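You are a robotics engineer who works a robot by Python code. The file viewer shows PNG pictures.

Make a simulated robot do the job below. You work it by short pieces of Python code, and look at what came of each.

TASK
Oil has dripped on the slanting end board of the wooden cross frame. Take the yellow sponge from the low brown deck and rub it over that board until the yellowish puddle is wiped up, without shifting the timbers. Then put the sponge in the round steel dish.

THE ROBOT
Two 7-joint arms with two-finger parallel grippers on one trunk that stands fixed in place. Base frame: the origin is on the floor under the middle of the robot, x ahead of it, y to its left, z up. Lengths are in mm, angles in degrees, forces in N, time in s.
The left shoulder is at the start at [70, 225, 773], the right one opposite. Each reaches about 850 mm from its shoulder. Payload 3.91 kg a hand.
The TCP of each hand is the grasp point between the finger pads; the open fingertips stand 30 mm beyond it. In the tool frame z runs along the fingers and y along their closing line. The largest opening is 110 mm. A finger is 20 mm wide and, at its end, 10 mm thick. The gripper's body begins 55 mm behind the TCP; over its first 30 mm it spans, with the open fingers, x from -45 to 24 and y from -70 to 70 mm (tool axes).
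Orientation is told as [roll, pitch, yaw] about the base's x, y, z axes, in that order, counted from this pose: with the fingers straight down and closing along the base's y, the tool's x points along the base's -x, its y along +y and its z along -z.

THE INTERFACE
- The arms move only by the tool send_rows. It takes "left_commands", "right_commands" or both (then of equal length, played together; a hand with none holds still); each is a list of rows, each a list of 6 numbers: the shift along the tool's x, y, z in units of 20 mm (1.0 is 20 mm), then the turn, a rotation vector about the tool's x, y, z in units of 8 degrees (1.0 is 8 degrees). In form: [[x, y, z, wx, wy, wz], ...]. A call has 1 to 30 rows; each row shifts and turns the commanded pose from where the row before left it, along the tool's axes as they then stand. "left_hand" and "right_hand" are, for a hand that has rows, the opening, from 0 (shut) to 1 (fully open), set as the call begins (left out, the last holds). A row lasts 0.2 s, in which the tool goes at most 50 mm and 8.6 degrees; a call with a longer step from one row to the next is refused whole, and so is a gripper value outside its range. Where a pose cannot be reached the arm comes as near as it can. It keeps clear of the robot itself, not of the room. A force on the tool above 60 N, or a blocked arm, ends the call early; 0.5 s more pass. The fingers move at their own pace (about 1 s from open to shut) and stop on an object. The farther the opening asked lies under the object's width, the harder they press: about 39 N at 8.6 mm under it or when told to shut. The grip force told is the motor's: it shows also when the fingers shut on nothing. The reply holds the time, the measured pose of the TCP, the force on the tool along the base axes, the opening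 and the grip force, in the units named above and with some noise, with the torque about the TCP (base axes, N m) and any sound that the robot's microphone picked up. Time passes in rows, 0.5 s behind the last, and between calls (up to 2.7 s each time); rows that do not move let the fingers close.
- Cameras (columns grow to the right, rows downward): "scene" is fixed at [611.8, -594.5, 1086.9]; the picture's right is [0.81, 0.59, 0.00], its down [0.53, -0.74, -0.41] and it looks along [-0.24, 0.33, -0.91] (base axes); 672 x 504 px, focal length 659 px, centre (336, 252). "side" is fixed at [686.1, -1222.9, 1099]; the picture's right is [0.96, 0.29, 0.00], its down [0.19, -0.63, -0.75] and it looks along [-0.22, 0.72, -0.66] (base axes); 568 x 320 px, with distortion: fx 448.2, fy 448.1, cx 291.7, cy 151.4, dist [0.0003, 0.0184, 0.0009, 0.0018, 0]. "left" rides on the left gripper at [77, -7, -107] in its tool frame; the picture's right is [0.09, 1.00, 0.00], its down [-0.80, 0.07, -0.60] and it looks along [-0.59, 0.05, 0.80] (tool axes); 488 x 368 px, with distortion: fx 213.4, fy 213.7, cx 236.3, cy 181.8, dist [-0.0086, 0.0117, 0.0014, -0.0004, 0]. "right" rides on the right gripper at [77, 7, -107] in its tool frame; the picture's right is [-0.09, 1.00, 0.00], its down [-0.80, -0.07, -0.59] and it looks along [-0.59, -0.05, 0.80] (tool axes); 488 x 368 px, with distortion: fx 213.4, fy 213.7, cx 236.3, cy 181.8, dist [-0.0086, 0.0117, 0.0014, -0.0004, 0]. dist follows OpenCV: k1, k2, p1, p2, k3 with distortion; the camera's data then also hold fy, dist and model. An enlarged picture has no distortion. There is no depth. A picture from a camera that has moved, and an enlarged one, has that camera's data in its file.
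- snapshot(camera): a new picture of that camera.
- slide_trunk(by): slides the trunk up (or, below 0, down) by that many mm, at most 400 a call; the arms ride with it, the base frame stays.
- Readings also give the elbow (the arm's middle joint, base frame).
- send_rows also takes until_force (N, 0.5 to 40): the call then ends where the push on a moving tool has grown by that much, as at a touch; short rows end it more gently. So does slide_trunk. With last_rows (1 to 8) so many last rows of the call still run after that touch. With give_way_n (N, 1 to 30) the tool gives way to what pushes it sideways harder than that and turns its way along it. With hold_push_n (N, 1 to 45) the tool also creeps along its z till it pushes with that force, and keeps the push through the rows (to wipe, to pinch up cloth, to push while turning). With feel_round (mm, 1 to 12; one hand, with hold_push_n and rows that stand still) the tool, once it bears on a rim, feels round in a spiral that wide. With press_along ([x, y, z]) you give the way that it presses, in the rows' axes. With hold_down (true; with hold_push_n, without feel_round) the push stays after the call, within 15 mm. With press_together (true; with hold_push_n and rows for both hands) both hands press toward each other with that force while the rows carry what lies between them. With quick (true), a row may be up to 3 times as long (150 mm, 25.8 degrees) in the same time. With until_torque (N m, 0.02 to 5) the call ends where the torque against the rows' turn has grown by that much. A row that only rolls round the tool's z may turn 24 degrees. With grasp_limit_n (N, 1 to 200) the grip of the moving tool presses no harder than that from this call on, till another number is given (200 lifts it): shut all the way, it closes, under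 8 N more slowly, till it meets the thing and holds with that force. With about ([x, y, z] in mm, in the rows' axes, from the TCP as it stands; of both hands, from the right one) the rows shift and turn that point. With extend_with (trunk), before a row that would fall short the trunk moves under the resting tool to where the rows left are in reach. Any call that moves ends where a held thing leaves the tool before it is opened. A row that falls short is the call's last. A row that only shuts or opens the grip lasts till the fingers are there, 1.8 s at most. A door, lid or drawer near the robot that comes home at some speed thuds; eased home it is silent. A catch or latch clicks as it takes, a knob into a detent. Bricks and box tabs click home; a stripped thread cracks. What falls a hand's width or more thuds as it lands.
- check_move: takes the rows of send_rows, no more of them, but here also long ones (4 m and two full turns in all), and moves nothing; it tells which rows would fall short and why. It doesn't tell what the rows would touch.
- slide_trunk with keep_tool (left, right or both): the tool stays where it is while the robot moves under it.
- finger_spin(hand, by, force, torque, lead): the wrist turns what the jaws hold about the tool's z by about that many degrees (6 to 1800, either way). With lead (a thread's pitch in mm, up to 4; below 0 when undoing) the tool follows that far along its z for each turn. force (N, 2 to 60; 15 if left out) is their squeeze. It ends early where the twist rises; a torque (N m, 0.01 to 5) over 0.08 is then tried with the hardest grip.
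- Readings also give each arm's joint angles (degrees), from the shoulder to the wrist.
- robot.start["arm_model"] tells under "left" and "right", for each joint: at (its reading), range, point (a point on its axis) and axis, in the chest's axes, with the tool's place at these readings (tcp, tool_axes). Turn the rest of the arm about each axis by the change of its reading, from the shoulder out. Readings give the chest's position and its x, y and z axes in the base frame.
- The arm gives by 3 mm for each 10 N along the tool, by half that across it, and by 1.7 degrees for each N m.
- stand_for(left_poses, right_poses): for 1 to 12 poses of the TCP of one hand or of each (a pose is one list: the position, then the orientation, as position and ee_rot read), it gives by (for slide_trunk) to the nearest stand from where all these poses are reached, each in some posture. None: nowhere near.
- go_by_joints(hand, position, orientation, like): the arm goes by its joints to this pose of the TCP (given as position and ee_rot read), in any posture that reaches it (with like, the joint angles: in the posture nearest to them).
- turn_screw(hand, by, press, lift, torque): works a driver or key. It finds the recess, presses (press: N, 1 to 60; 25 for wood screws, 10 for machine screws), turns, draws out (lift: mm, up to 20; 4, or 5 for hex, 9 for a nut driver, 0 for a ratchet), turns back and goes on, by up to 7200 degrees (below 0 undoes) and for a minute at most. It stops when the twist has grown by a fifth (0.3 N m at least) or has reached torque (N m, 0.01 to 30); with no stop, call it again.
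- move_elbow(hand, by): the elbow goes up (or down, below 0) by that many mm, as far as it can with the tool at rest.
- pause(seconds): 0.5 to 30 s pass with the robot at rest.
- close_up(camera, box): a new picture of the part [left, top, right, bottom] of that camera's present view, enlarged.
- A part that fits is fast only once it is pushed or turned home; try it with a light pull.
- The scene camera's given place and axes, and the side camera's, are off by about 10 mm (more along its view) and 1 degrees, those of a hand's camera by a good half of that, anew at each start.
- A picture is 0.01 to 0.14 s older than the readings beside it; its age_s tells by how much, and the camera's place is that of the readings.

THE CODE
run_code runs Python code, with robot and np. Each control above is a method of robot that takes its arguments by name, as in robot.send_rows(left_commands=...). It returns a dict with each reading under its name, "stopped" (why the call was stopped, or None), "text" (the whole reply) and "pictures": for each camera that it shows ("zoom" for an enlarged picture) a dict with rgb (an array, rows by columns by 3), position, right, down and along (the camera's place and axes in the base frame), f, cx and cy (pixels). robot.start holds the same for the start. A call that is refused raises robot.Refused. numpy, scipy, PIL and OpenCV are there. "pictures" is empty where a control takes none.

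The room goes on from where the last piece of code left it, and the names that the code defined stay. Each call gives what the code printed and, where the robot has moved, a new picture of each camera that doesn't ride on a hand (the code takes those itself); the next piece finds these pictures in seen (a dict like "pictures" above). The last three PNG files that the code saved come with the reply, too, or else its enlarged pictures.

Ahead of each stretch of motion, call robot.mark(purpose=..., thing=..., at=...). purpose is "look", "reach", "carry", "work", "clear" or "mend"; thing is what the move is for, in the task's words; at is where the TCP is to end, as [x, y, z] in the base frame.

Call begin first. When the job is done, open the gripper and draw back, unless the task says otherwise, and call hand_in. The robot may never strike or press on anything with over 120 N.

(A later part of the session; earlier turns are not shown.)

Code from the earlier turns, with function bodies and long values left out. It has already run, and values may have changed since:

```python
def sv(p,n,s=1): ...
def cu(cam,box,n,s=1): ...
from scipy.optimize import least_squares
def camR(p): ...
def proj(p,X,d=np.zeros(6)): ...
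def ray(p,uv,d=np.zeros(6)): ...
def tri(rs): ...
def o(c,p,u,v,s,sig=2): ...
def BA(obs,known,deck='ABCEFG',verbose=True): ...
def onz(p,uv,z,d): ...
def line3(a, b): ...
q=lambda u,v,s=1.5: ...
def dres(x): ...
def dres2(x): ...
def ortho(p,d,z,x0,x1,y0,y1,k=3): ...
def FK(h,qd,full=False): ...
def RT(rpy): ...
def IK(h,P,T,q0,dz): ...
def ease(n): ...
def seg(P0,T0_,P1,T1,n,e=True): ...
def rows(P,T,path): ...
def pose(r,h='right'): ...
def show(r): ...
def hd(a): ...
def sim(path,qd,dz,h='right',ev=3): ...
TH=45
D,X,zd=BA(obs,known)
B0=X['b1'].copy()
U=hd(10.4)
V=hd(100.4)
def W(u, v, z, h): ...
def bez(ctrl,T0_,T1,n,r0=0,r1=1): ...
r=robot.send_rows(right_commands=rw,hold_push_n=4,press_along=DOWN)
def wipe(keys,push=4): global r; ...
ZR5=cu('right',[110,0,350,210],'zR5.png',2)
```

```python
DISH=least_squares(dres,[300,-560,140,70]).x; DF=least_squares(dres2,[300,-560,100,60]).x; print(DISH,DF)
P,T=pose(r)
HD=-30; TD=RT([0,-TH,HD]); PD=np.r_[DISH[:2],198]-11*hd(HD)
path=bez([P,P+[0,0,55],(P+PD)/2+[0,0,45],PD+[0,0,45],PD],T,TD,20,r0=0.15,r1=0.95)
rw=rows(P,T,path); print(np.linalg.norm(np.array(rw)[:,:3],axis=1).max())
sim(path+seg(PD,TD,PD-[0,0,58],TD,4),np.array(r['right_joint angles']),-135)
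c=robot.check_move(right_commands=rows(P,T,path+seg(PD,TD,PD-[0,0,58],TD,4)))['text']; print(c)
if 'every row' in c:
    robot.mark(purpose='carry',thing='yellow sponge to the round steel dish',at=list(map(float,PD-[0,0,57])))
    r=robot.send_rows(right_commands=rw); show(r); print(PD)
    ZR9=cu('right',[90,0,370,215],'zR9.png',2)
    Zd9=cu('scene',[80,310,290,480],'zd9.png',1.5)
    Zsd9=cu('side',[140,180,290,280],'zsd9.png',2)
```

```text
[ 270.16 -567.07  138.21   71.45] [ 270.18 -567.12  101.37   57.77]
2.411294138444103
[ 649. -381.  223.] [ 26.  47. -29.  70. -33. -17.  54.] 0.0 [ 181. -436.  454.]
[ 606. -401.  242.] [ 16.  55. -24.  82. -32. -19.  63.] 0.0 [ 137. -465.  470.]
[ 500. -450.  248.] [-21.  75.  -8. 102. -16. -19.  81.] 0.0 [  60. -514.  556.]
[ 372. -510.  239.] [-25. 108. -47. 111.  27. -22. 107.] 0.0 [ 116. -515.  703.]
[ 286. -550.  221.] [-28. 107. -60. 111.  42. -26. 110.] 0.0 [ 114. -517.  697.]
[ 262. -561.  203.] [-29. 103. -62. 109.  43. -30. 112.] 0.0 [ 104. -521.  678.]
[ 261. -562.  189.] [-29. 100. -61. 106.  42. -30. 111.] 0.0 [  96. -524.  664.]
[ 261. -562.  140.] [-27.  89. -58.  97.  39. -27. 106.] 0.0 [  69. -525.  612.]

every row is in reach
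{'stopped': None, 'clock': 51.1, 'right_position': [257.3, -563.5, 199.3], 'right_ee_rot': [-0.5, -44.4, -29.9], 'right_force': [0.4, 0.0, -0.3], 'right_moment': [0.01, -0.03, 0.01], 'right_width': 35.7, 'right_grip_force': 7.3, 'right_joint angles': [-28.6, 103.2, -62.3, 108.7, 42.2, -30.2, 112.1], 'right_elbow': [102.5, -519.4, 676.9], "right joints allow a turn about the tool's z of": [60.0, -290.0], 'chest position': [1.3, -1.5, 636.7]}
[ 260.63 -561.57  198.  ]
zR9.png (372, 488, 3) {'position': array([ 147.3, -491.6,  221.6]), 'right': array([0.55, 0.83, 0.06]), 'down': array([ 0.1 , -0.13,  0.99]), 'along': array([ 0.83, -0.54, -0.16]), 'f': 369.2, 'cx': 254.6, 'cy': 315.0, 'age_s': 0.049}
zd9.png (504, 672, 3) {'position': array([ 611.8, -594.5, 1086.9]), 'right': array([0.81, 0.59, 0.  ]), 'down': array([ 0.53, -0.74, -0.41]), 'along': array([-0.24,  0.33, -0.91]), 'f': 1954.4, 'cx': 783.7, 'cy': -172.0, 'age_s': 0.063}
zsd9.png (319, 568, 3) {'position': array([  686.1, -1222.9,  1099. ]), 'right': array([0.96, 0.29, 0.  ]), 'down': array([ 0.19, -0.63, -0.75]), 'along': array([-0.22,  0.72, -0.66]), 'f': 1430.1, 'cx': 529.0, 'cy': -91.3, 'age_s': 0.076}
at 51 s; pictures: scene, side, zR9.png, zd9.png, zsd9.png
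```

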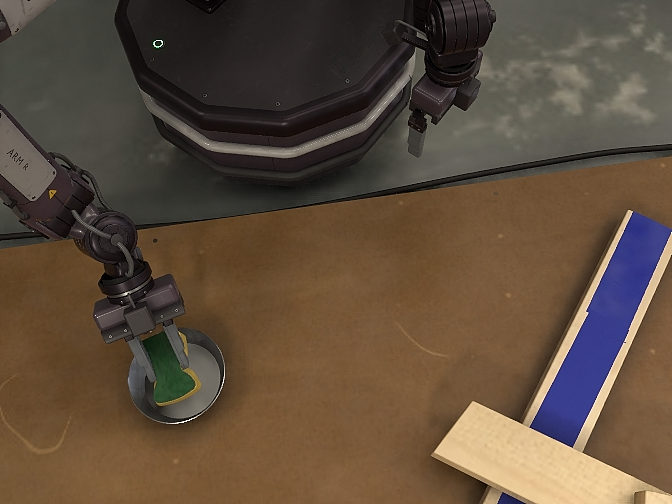

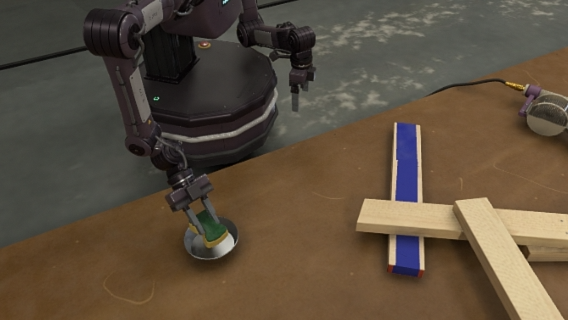

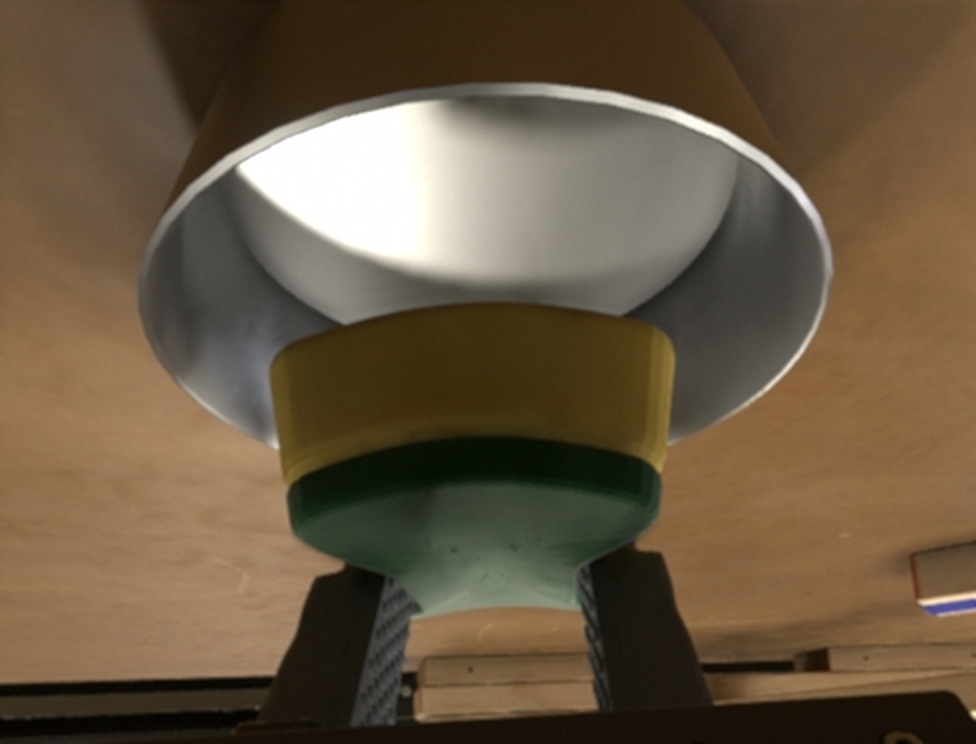

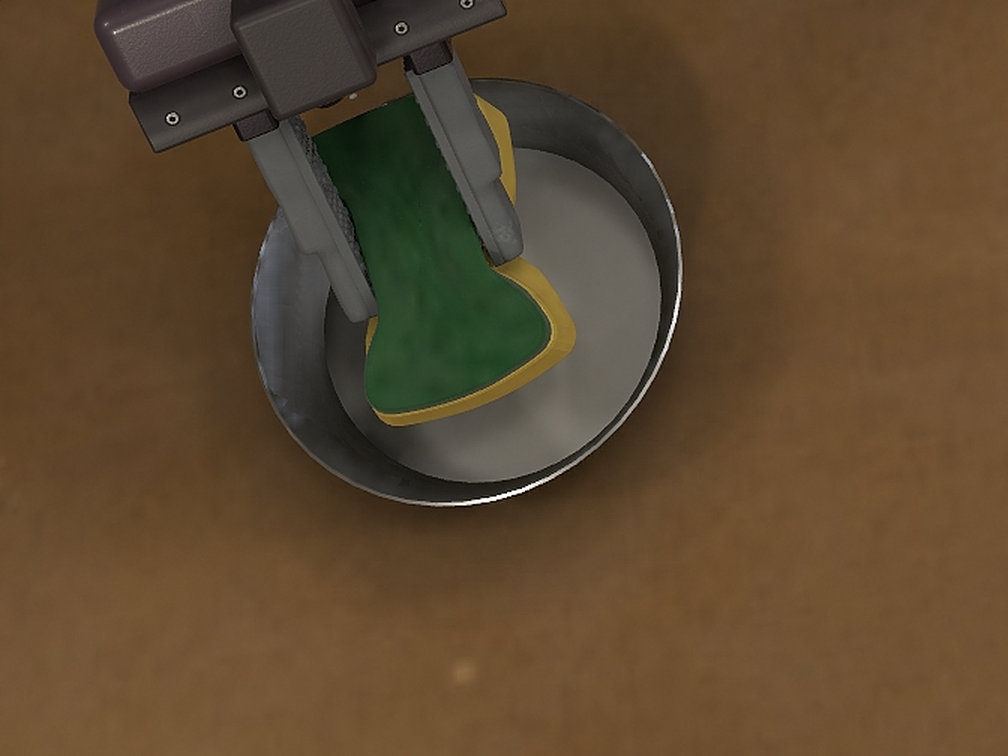

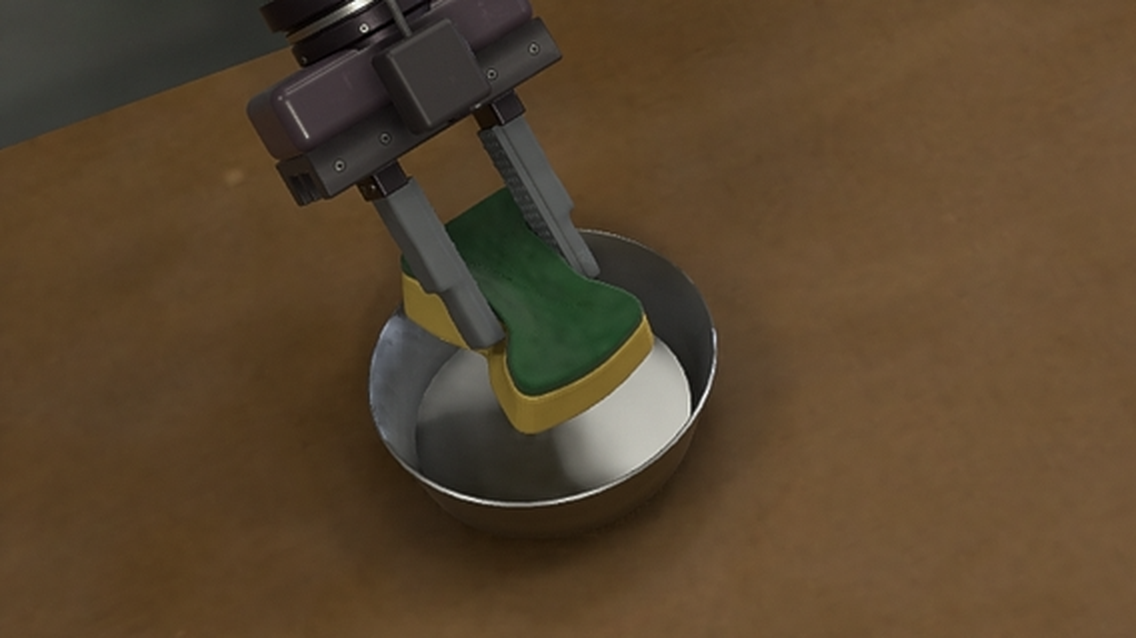

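```python
rim9=[(520,83),(400,91),(235,152),(160,222),(139,295),(180,385),(270,447),(680,442),(780,380),(832,265),(800,188),(730,131),(620,92)]
def f9(x): return [np.linalg.norm(onz(ZR9,q(*u,2),x[2],D['R'])[:2]-x[:2])-71.5 for u in rim9]
s=least_squares(f9,DISH[:3]); print('dish by hand cam',s.x,s.fun)
a=tri([ray(Zd9,q(390,426),D['S']),ray(Zsd9,q(527,434,2),D['D'])]); b=tri([ray(Zd9,q(575,345),D['S']),ray(Zsd9,q(653,345,2),D['D'])]); print(a,b)
fm=onz(Zd9,q(490,402),(a[2]+b[2])/2,D['S']); print('front mid',fm,'centre',(a+b)/2-42*hd(HD),fm-49*hd(HD))
print('by arm',pose(r)[0]+11*hd(HD))
Zb9=cu('scene',[420,340,672,504],'zb9.png',1.5)
Zsb9=cu('side',[345,170,495,280],'zsb9.png',1.5)
Zs9=cu('side',[352,185,445,240],'zs9.png',2)
```

```text
dish by hand cam [ 269.86 -569.33  140.65] [ 0.28  0.51  0.31  0.1  -0.44 -0.97  0.5   0.73 -0.19 -0.9  -0.51  0.09
  0.46]
[ 287.48 -616.5   159.06] [ 318.6  -561.89  159.79]
front mid [ 308.92 -591.76  159.42] centre [ 266.67 -568.19  159.42] [ 266.49 -567.26  159.42]
by arm [ 266.83 -569.    199.3 ]
zb9.png (504, 672, 3) {'position': array([ 611.8, -594.5, 1086.9]), 'right': array([0.81, 0.59, 0.  ]), 'down': array([ 0.53, -0.74, -0.41]), 'along': array([-0.24,  0.33, -0.91]), 'f': 1757.9, 'cx': -224.0, 'cy': -168.0, 'age_s': 0.063}
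zsb9.png (319, 568, 3) {'position': array([  686.1, -1222.9,  1099. ]), 'right': array([0.96, 0.29, 0.  ]), 'down': array([ 0.19, -0.63, -0.75]), 'along': array([-0.22,  0.72, -0.66]), 'f': 1300.9, 'cx': -87.4, 'cy': -53.8, 'age_s': 0.076}
zs9.png (319, 568, 3) {'position': array([  686.1, -1222.9,  1099. ]), 'right': array([0.96, 0.29, 0.  ]), 'down': array([ 0.19, -0.63, -0.75]), 'along': array([-0.22,  0.72, -0.66]), 'f': 2597.9, 'cx': -333.9, 'cy': -194.4, 'age_s': 0.076}
at 51 s; pictures: zb9.png, zsb9.png, zs9.png
```

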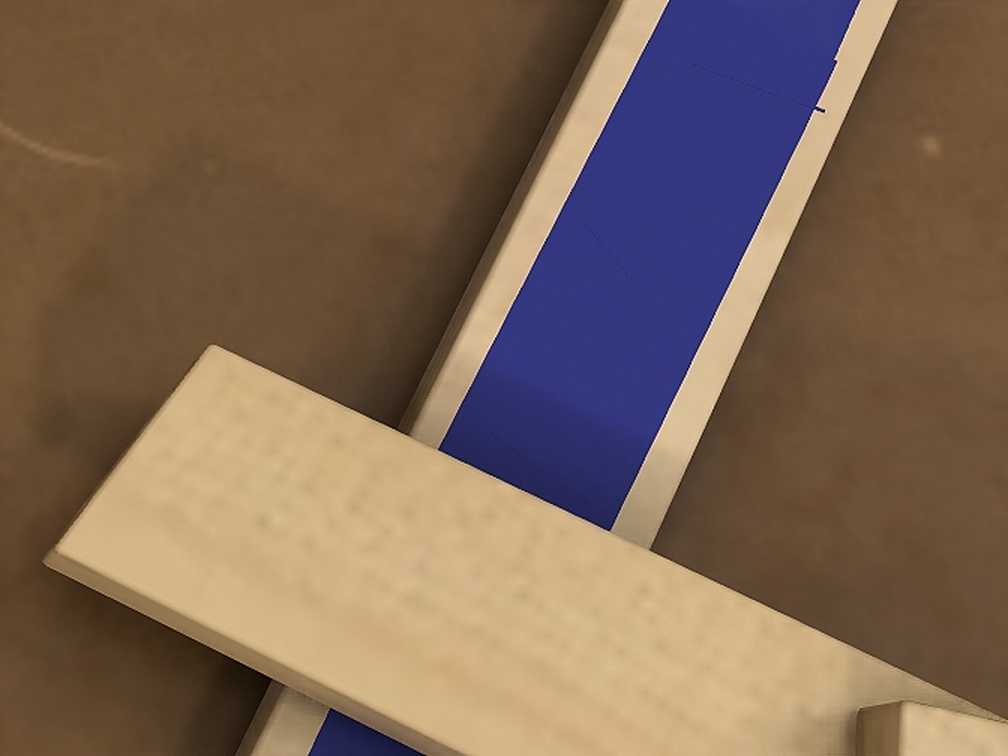

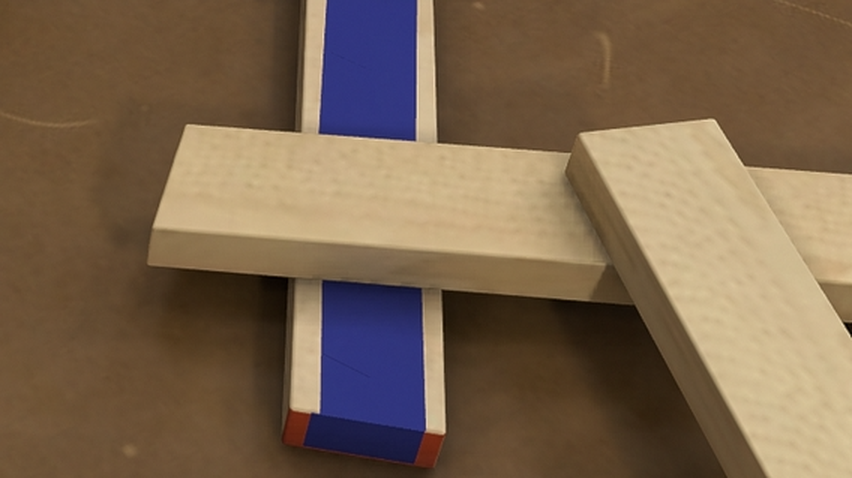

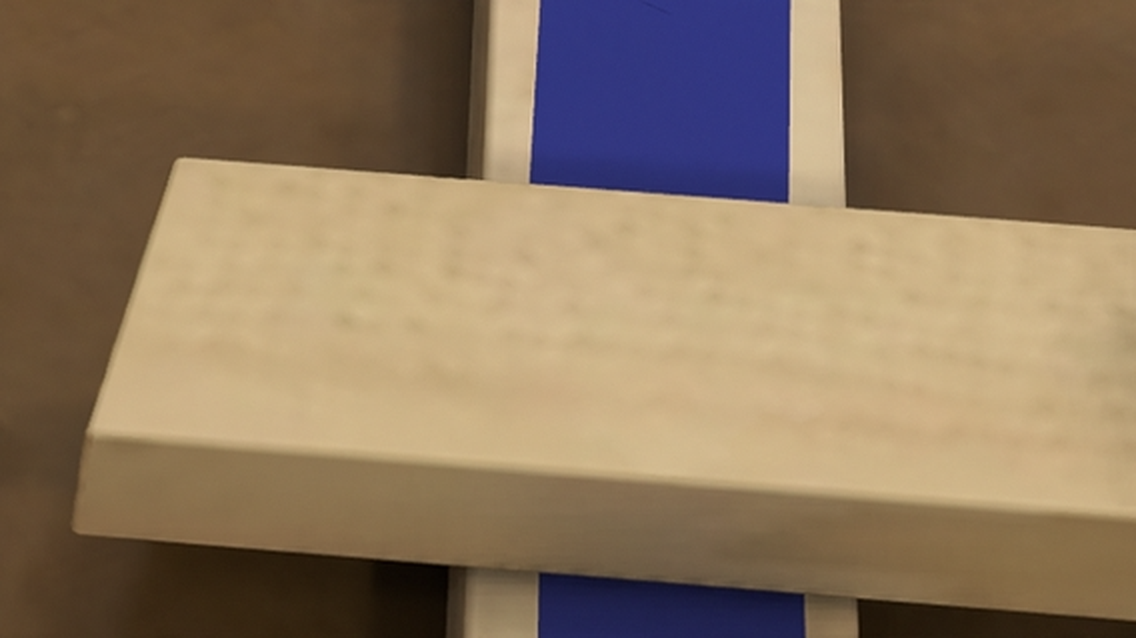

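```python
P,T=pose(r)
PE=np.array([270.1,-568.3,141.5])-11*hd(HD)
robot.mark(purpose='carry',thing='yellow sponge into the round steel dish',at=list(map(float,PE)))
P0=(P+PD)/2
r=robot.send_rows(right_commands=rows(P0,T,seg(P0,T,PE,TD,8))); show(r); print(PE)
if r['stopped'] is None and np.linalg.norm(r['right_force'])<6:
    robot.mark(purpose='clear',thing='yellow sponge in the round steel dish',at=list(map(float,PE)))
    r=robot.send_rows(right_commands=[[0]*6],right_hand=76/110); show(r)
ZR10=cu('right',[90,40,370,215],'zR10.png',2)
Zd10=cu('scene',[100,300,260,440],'zd10.png',1.5)
Zsd10=cu('side',[140,180,290,280],'zsd10.png',2)
```

```text
{'stopped': None, 'clock': 53.2, 'right_position': [258.5, -564.4, 142.5], 'right_ee_rot': [-0.3, -45.1, -30.0], 'right_force': [-0.1, -0.5, 3.2], 'right_moment': [-0.04, -0.01, 0.02], 'right_width': 36.2, 'right_grip_force': 8.0, 'right_joint angles': [-27.0, 89.7, -59.0, 98.1, 39.5, -27.5, 106.3], 'right_elbow': [74.0, -525.5, 616.6], "right joints allow a turn about the tool's z of": [60.0, -270.0], 'chest position': [1.1, -1.2, 636.7]}
[ 260.57 -562.8   141.5 ]
{'stopped': None, 'clock': 54.1, 'right_position': [258.2, -562.6, 141.3], 'right_ee_rot': [-0.2, -45.1, -30.0], 'right_force': [0.5, -0.3, -0.6], 'right_mean force': [-0.51, -0.2, 1.55], 'right_moment': [0.02, 0.0, -0.02], 'right_width': 76.0, 'right_grip_force': 0.1, 'right_joint angles': [-27.0, 89.6, -59.0, 98.1, 39.4, -27.6, 106.2], 'right_elbow': [72.5, -526.3, 618.2], "right joints allow a turn about the tool's z of": [60.0, -270.0], 'chest position': [1.2, -1.4, 636.7]}
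zR10.png (372, 488, 3) {'position': array([ 148.9, -492. ,  162.4]), 'right': array([0.56, 0.83, 0.06]), 'down': array([ 0.09, -0.13,  0.99]), 'along': array([ 0.83, -0.54, -0.15]), 'f': 371.2, 'cx': 254.7, 'cy': 281.0, 'age_s': 0.038}
zd10.png (504, 672, 3) {'position': array([ 611.8, -594.5, 1086.9]), 'right': array([0.81, 0.59, 0.  ]), 'down': array([ 0.53, -0.74, -0.41]), 'along': array([-0.24,  0.33, -0.91]), 'f': 2373.2, 'cx': 897.6, 'cy': -172.8, 'age_s': 0.052}
zsd10.png (319, 568, 3) {'position': array([  686.1, -1222.9,  1099. ]), 'right': array([0.96, 0.29, 0.  ]), 'down': array([ 0.19, -0.63, -0.75]), 'along': array([-0.22,  0.72, -0.66]), 'f': 1430.1, 'cx': 529.0, 'cy': -91.3, 'age_s': 0.065}
at 54 s; pictures: scene, side, zR10.png, zd10.png, zsd10.png
```

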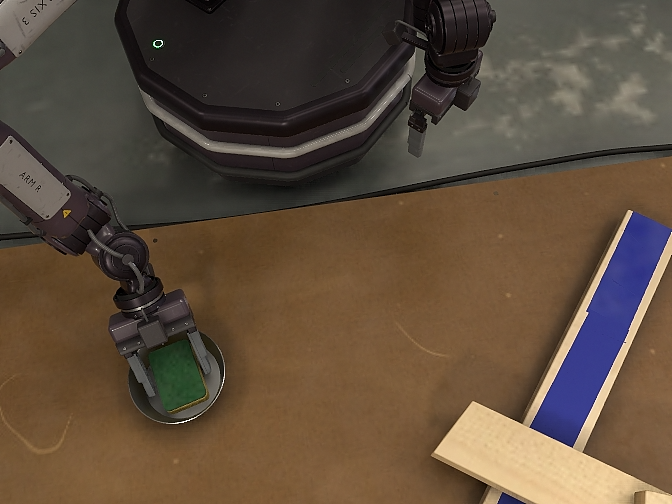

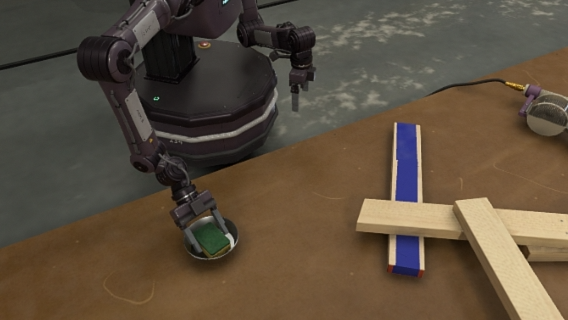

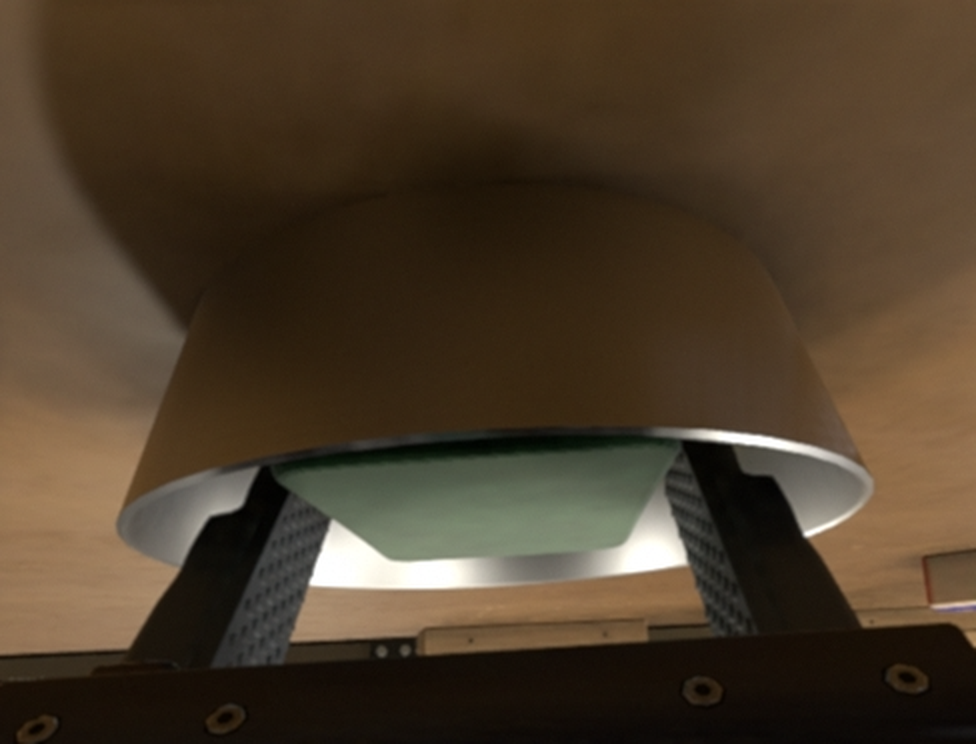

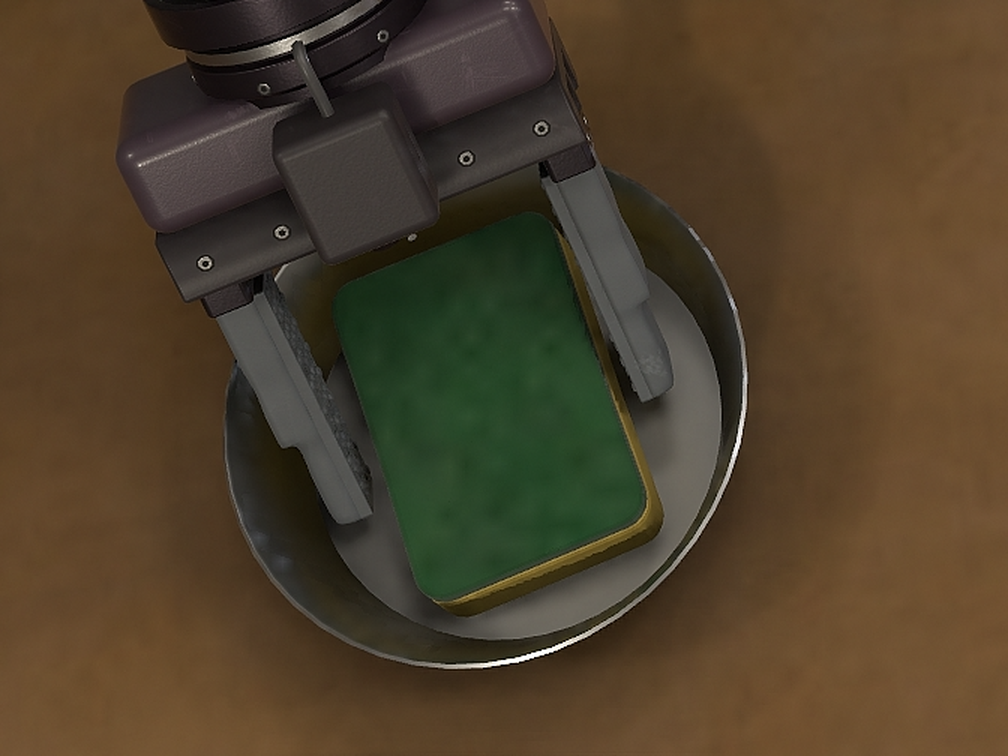

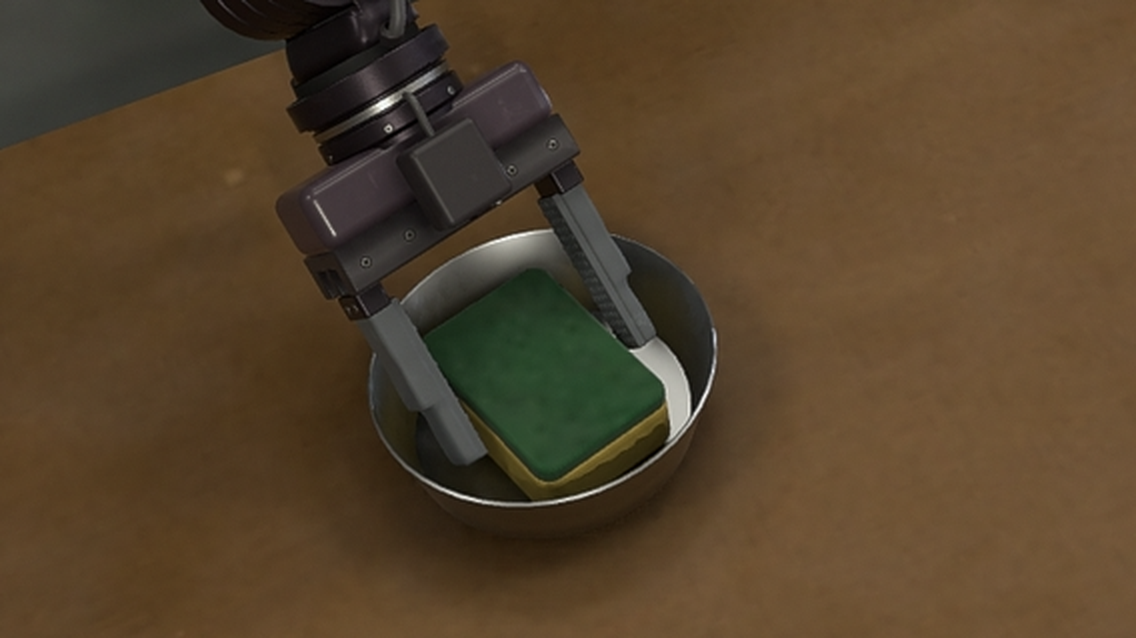

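```python
P,T=pose(r); PU=P+[0,0,135]
rw=rows(P,T,seg(P,T,PU,T,8))
c=robot.check_move(right_commands=rw)['text']; print(c)
if 'every row' in c:
    robot.mark(purpose='clear',thing='yellow sponge in the round steel dish',at=list(map(float,PU)))
    r=robot.send_rows(right_commands=rw); show(r)
Zd11=cu('scene',[80,310,290,480],'zd11.png',1.5)
Zsd11=cu('side',[140,180,290,280],'zsd11.png',2)
Zst11=cu('side',[340,110,568,290],'zst11.png',2.5)
```

```text
every row is in reach
{'stopped': None, 'clock': 56.2, 'right_position': [258.4, -561.9, 277.2], 'right_ee_rot': [-0.2, -45.1, -30.0], 'right_force': [0.2, 0.0, 0.1], 'right_moment': [0.03, 0.02, 0.02], 'right_width': 76.0, 'right_grip_force': 0.1, 'right_joint angles': [-27.9, 120.6, -68.7, 120.3, 47.7, -30.0, 118.6], 'right_elbow': [141.2, -494.8, 753.9], "right joints allow a turn about the tool's z of": [60.0, -300.0], 'chest position': [1.4, -2.1, 636.8]}
zd11.png (504, 672, 3) {'position': array([ 611.8, -594.5, 1086.9]), 'right': array([0.81, 0.59, 0.  ]), 'down': array([ 0.53, -0.74, -0.41]), 'along': array([-0.24,  0.33, -0.91]), 'f': 1954.4, 'cx': 783.7, 'cy': -172.0, 'age_s': 0.041}
zsd11.png (319, 568, 3) {'position': array([  686.1, -1222.9,  1099. ]), 'right': array([0.96, 0.29, 0.  ]), 'down': array([ 0.19, -0.63, -0.75]), 'along': array([-0.22,  0.72, -0.66]), 'f': 1430.1, 'cx': 529.0, 'cy': -91.3, 'age_s': 0.054}
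zst11.png (319, 568, 3) {'position': array([  686.1, -1222.9,  1099. ]), 'right': array([0.96, 0.29, 0.  ]), 'down': array([ 0.19, -0.63, -0.75]), 'along': array([-0.22,  0.72, -0.66]), 'f': 795.3, 'cx': 32.0, 'cy': 73.4, 'age_s': 0.054}
at 56 s; pictures: scene, side, zd11.png, zsd11.png, zst11.png
```

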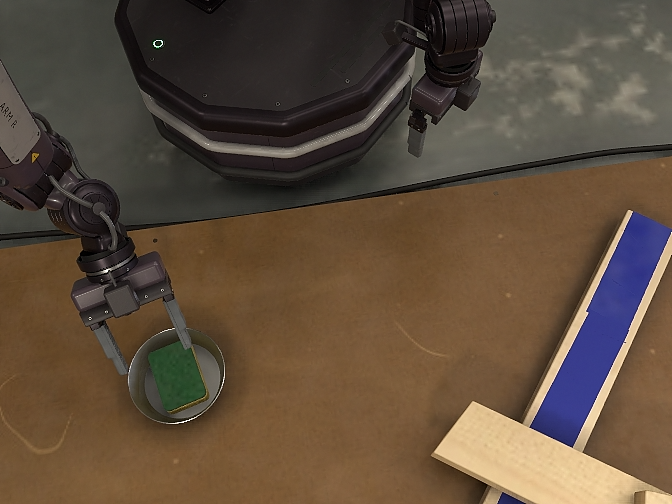

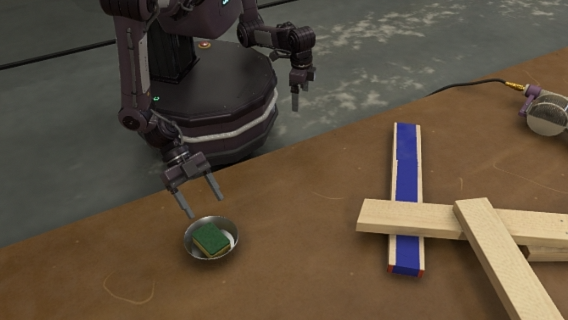

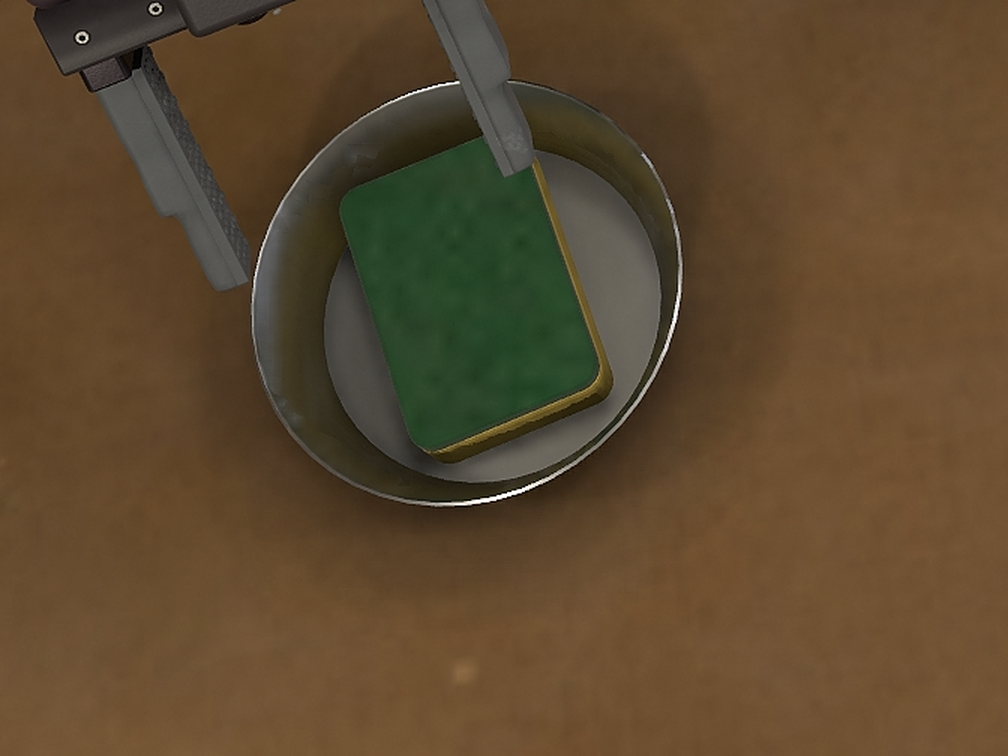

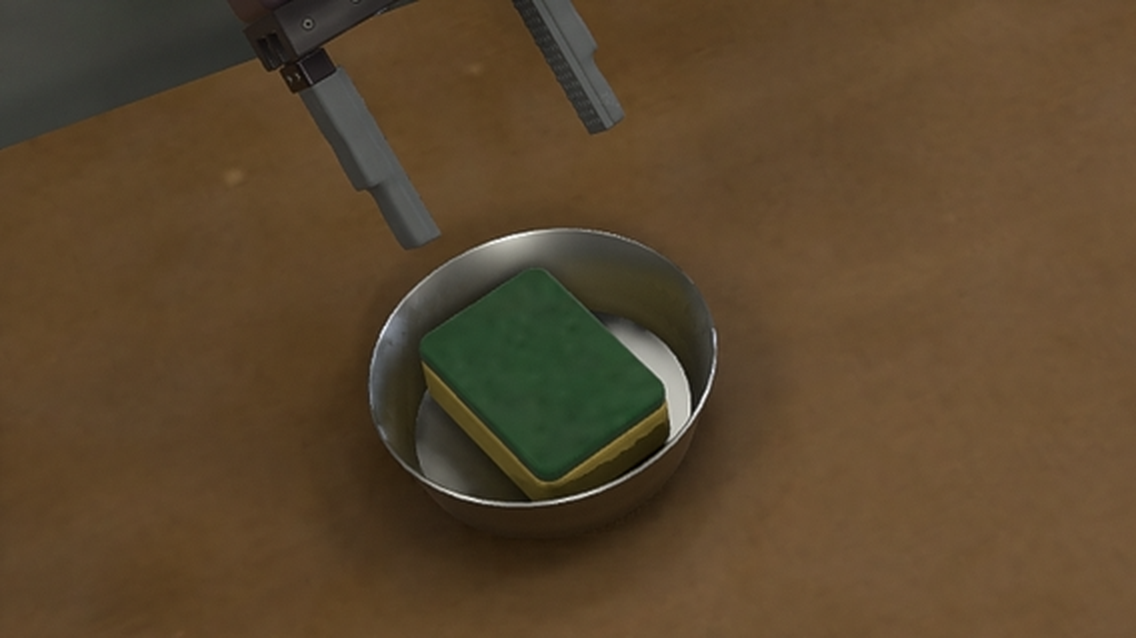

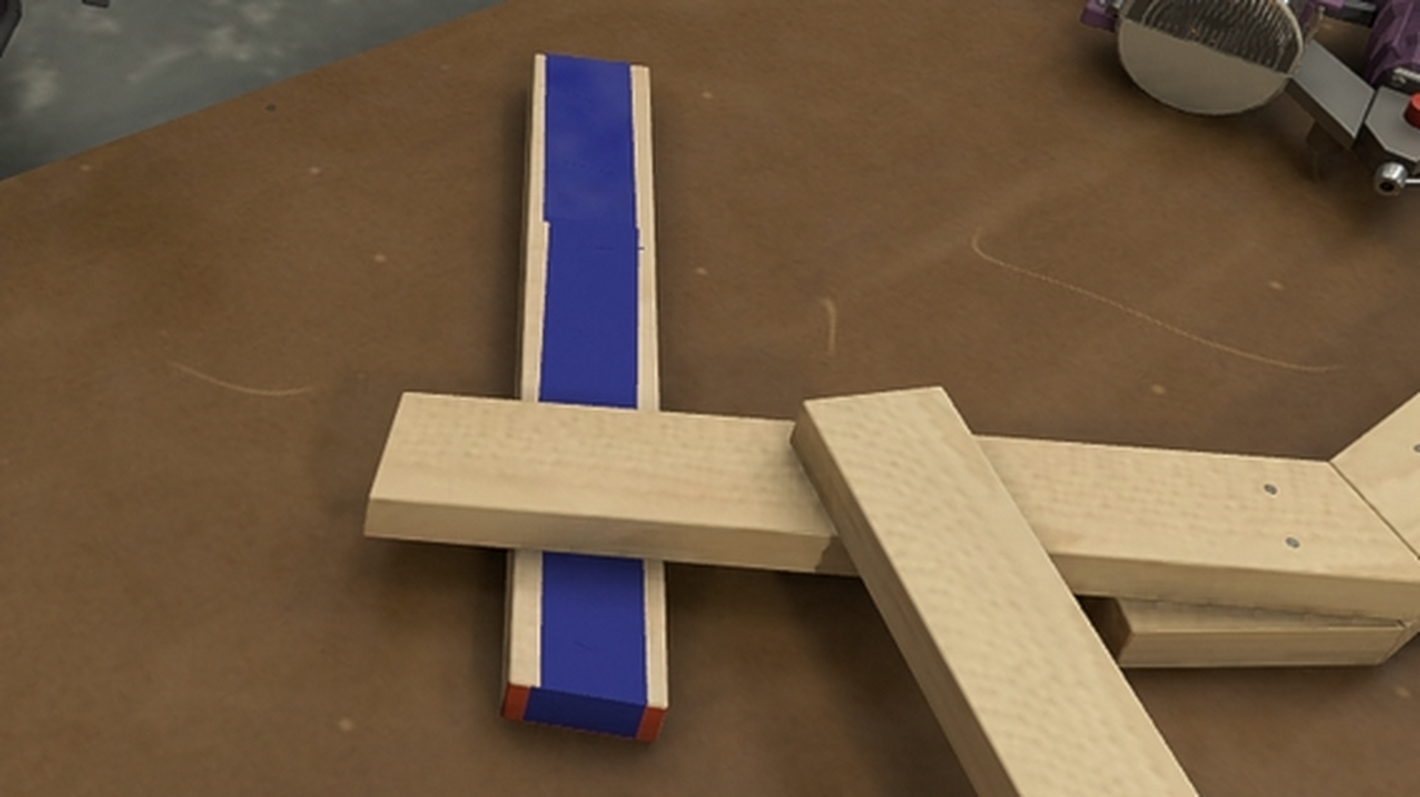

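Request:
hand_in()

```text
Handed in.
```

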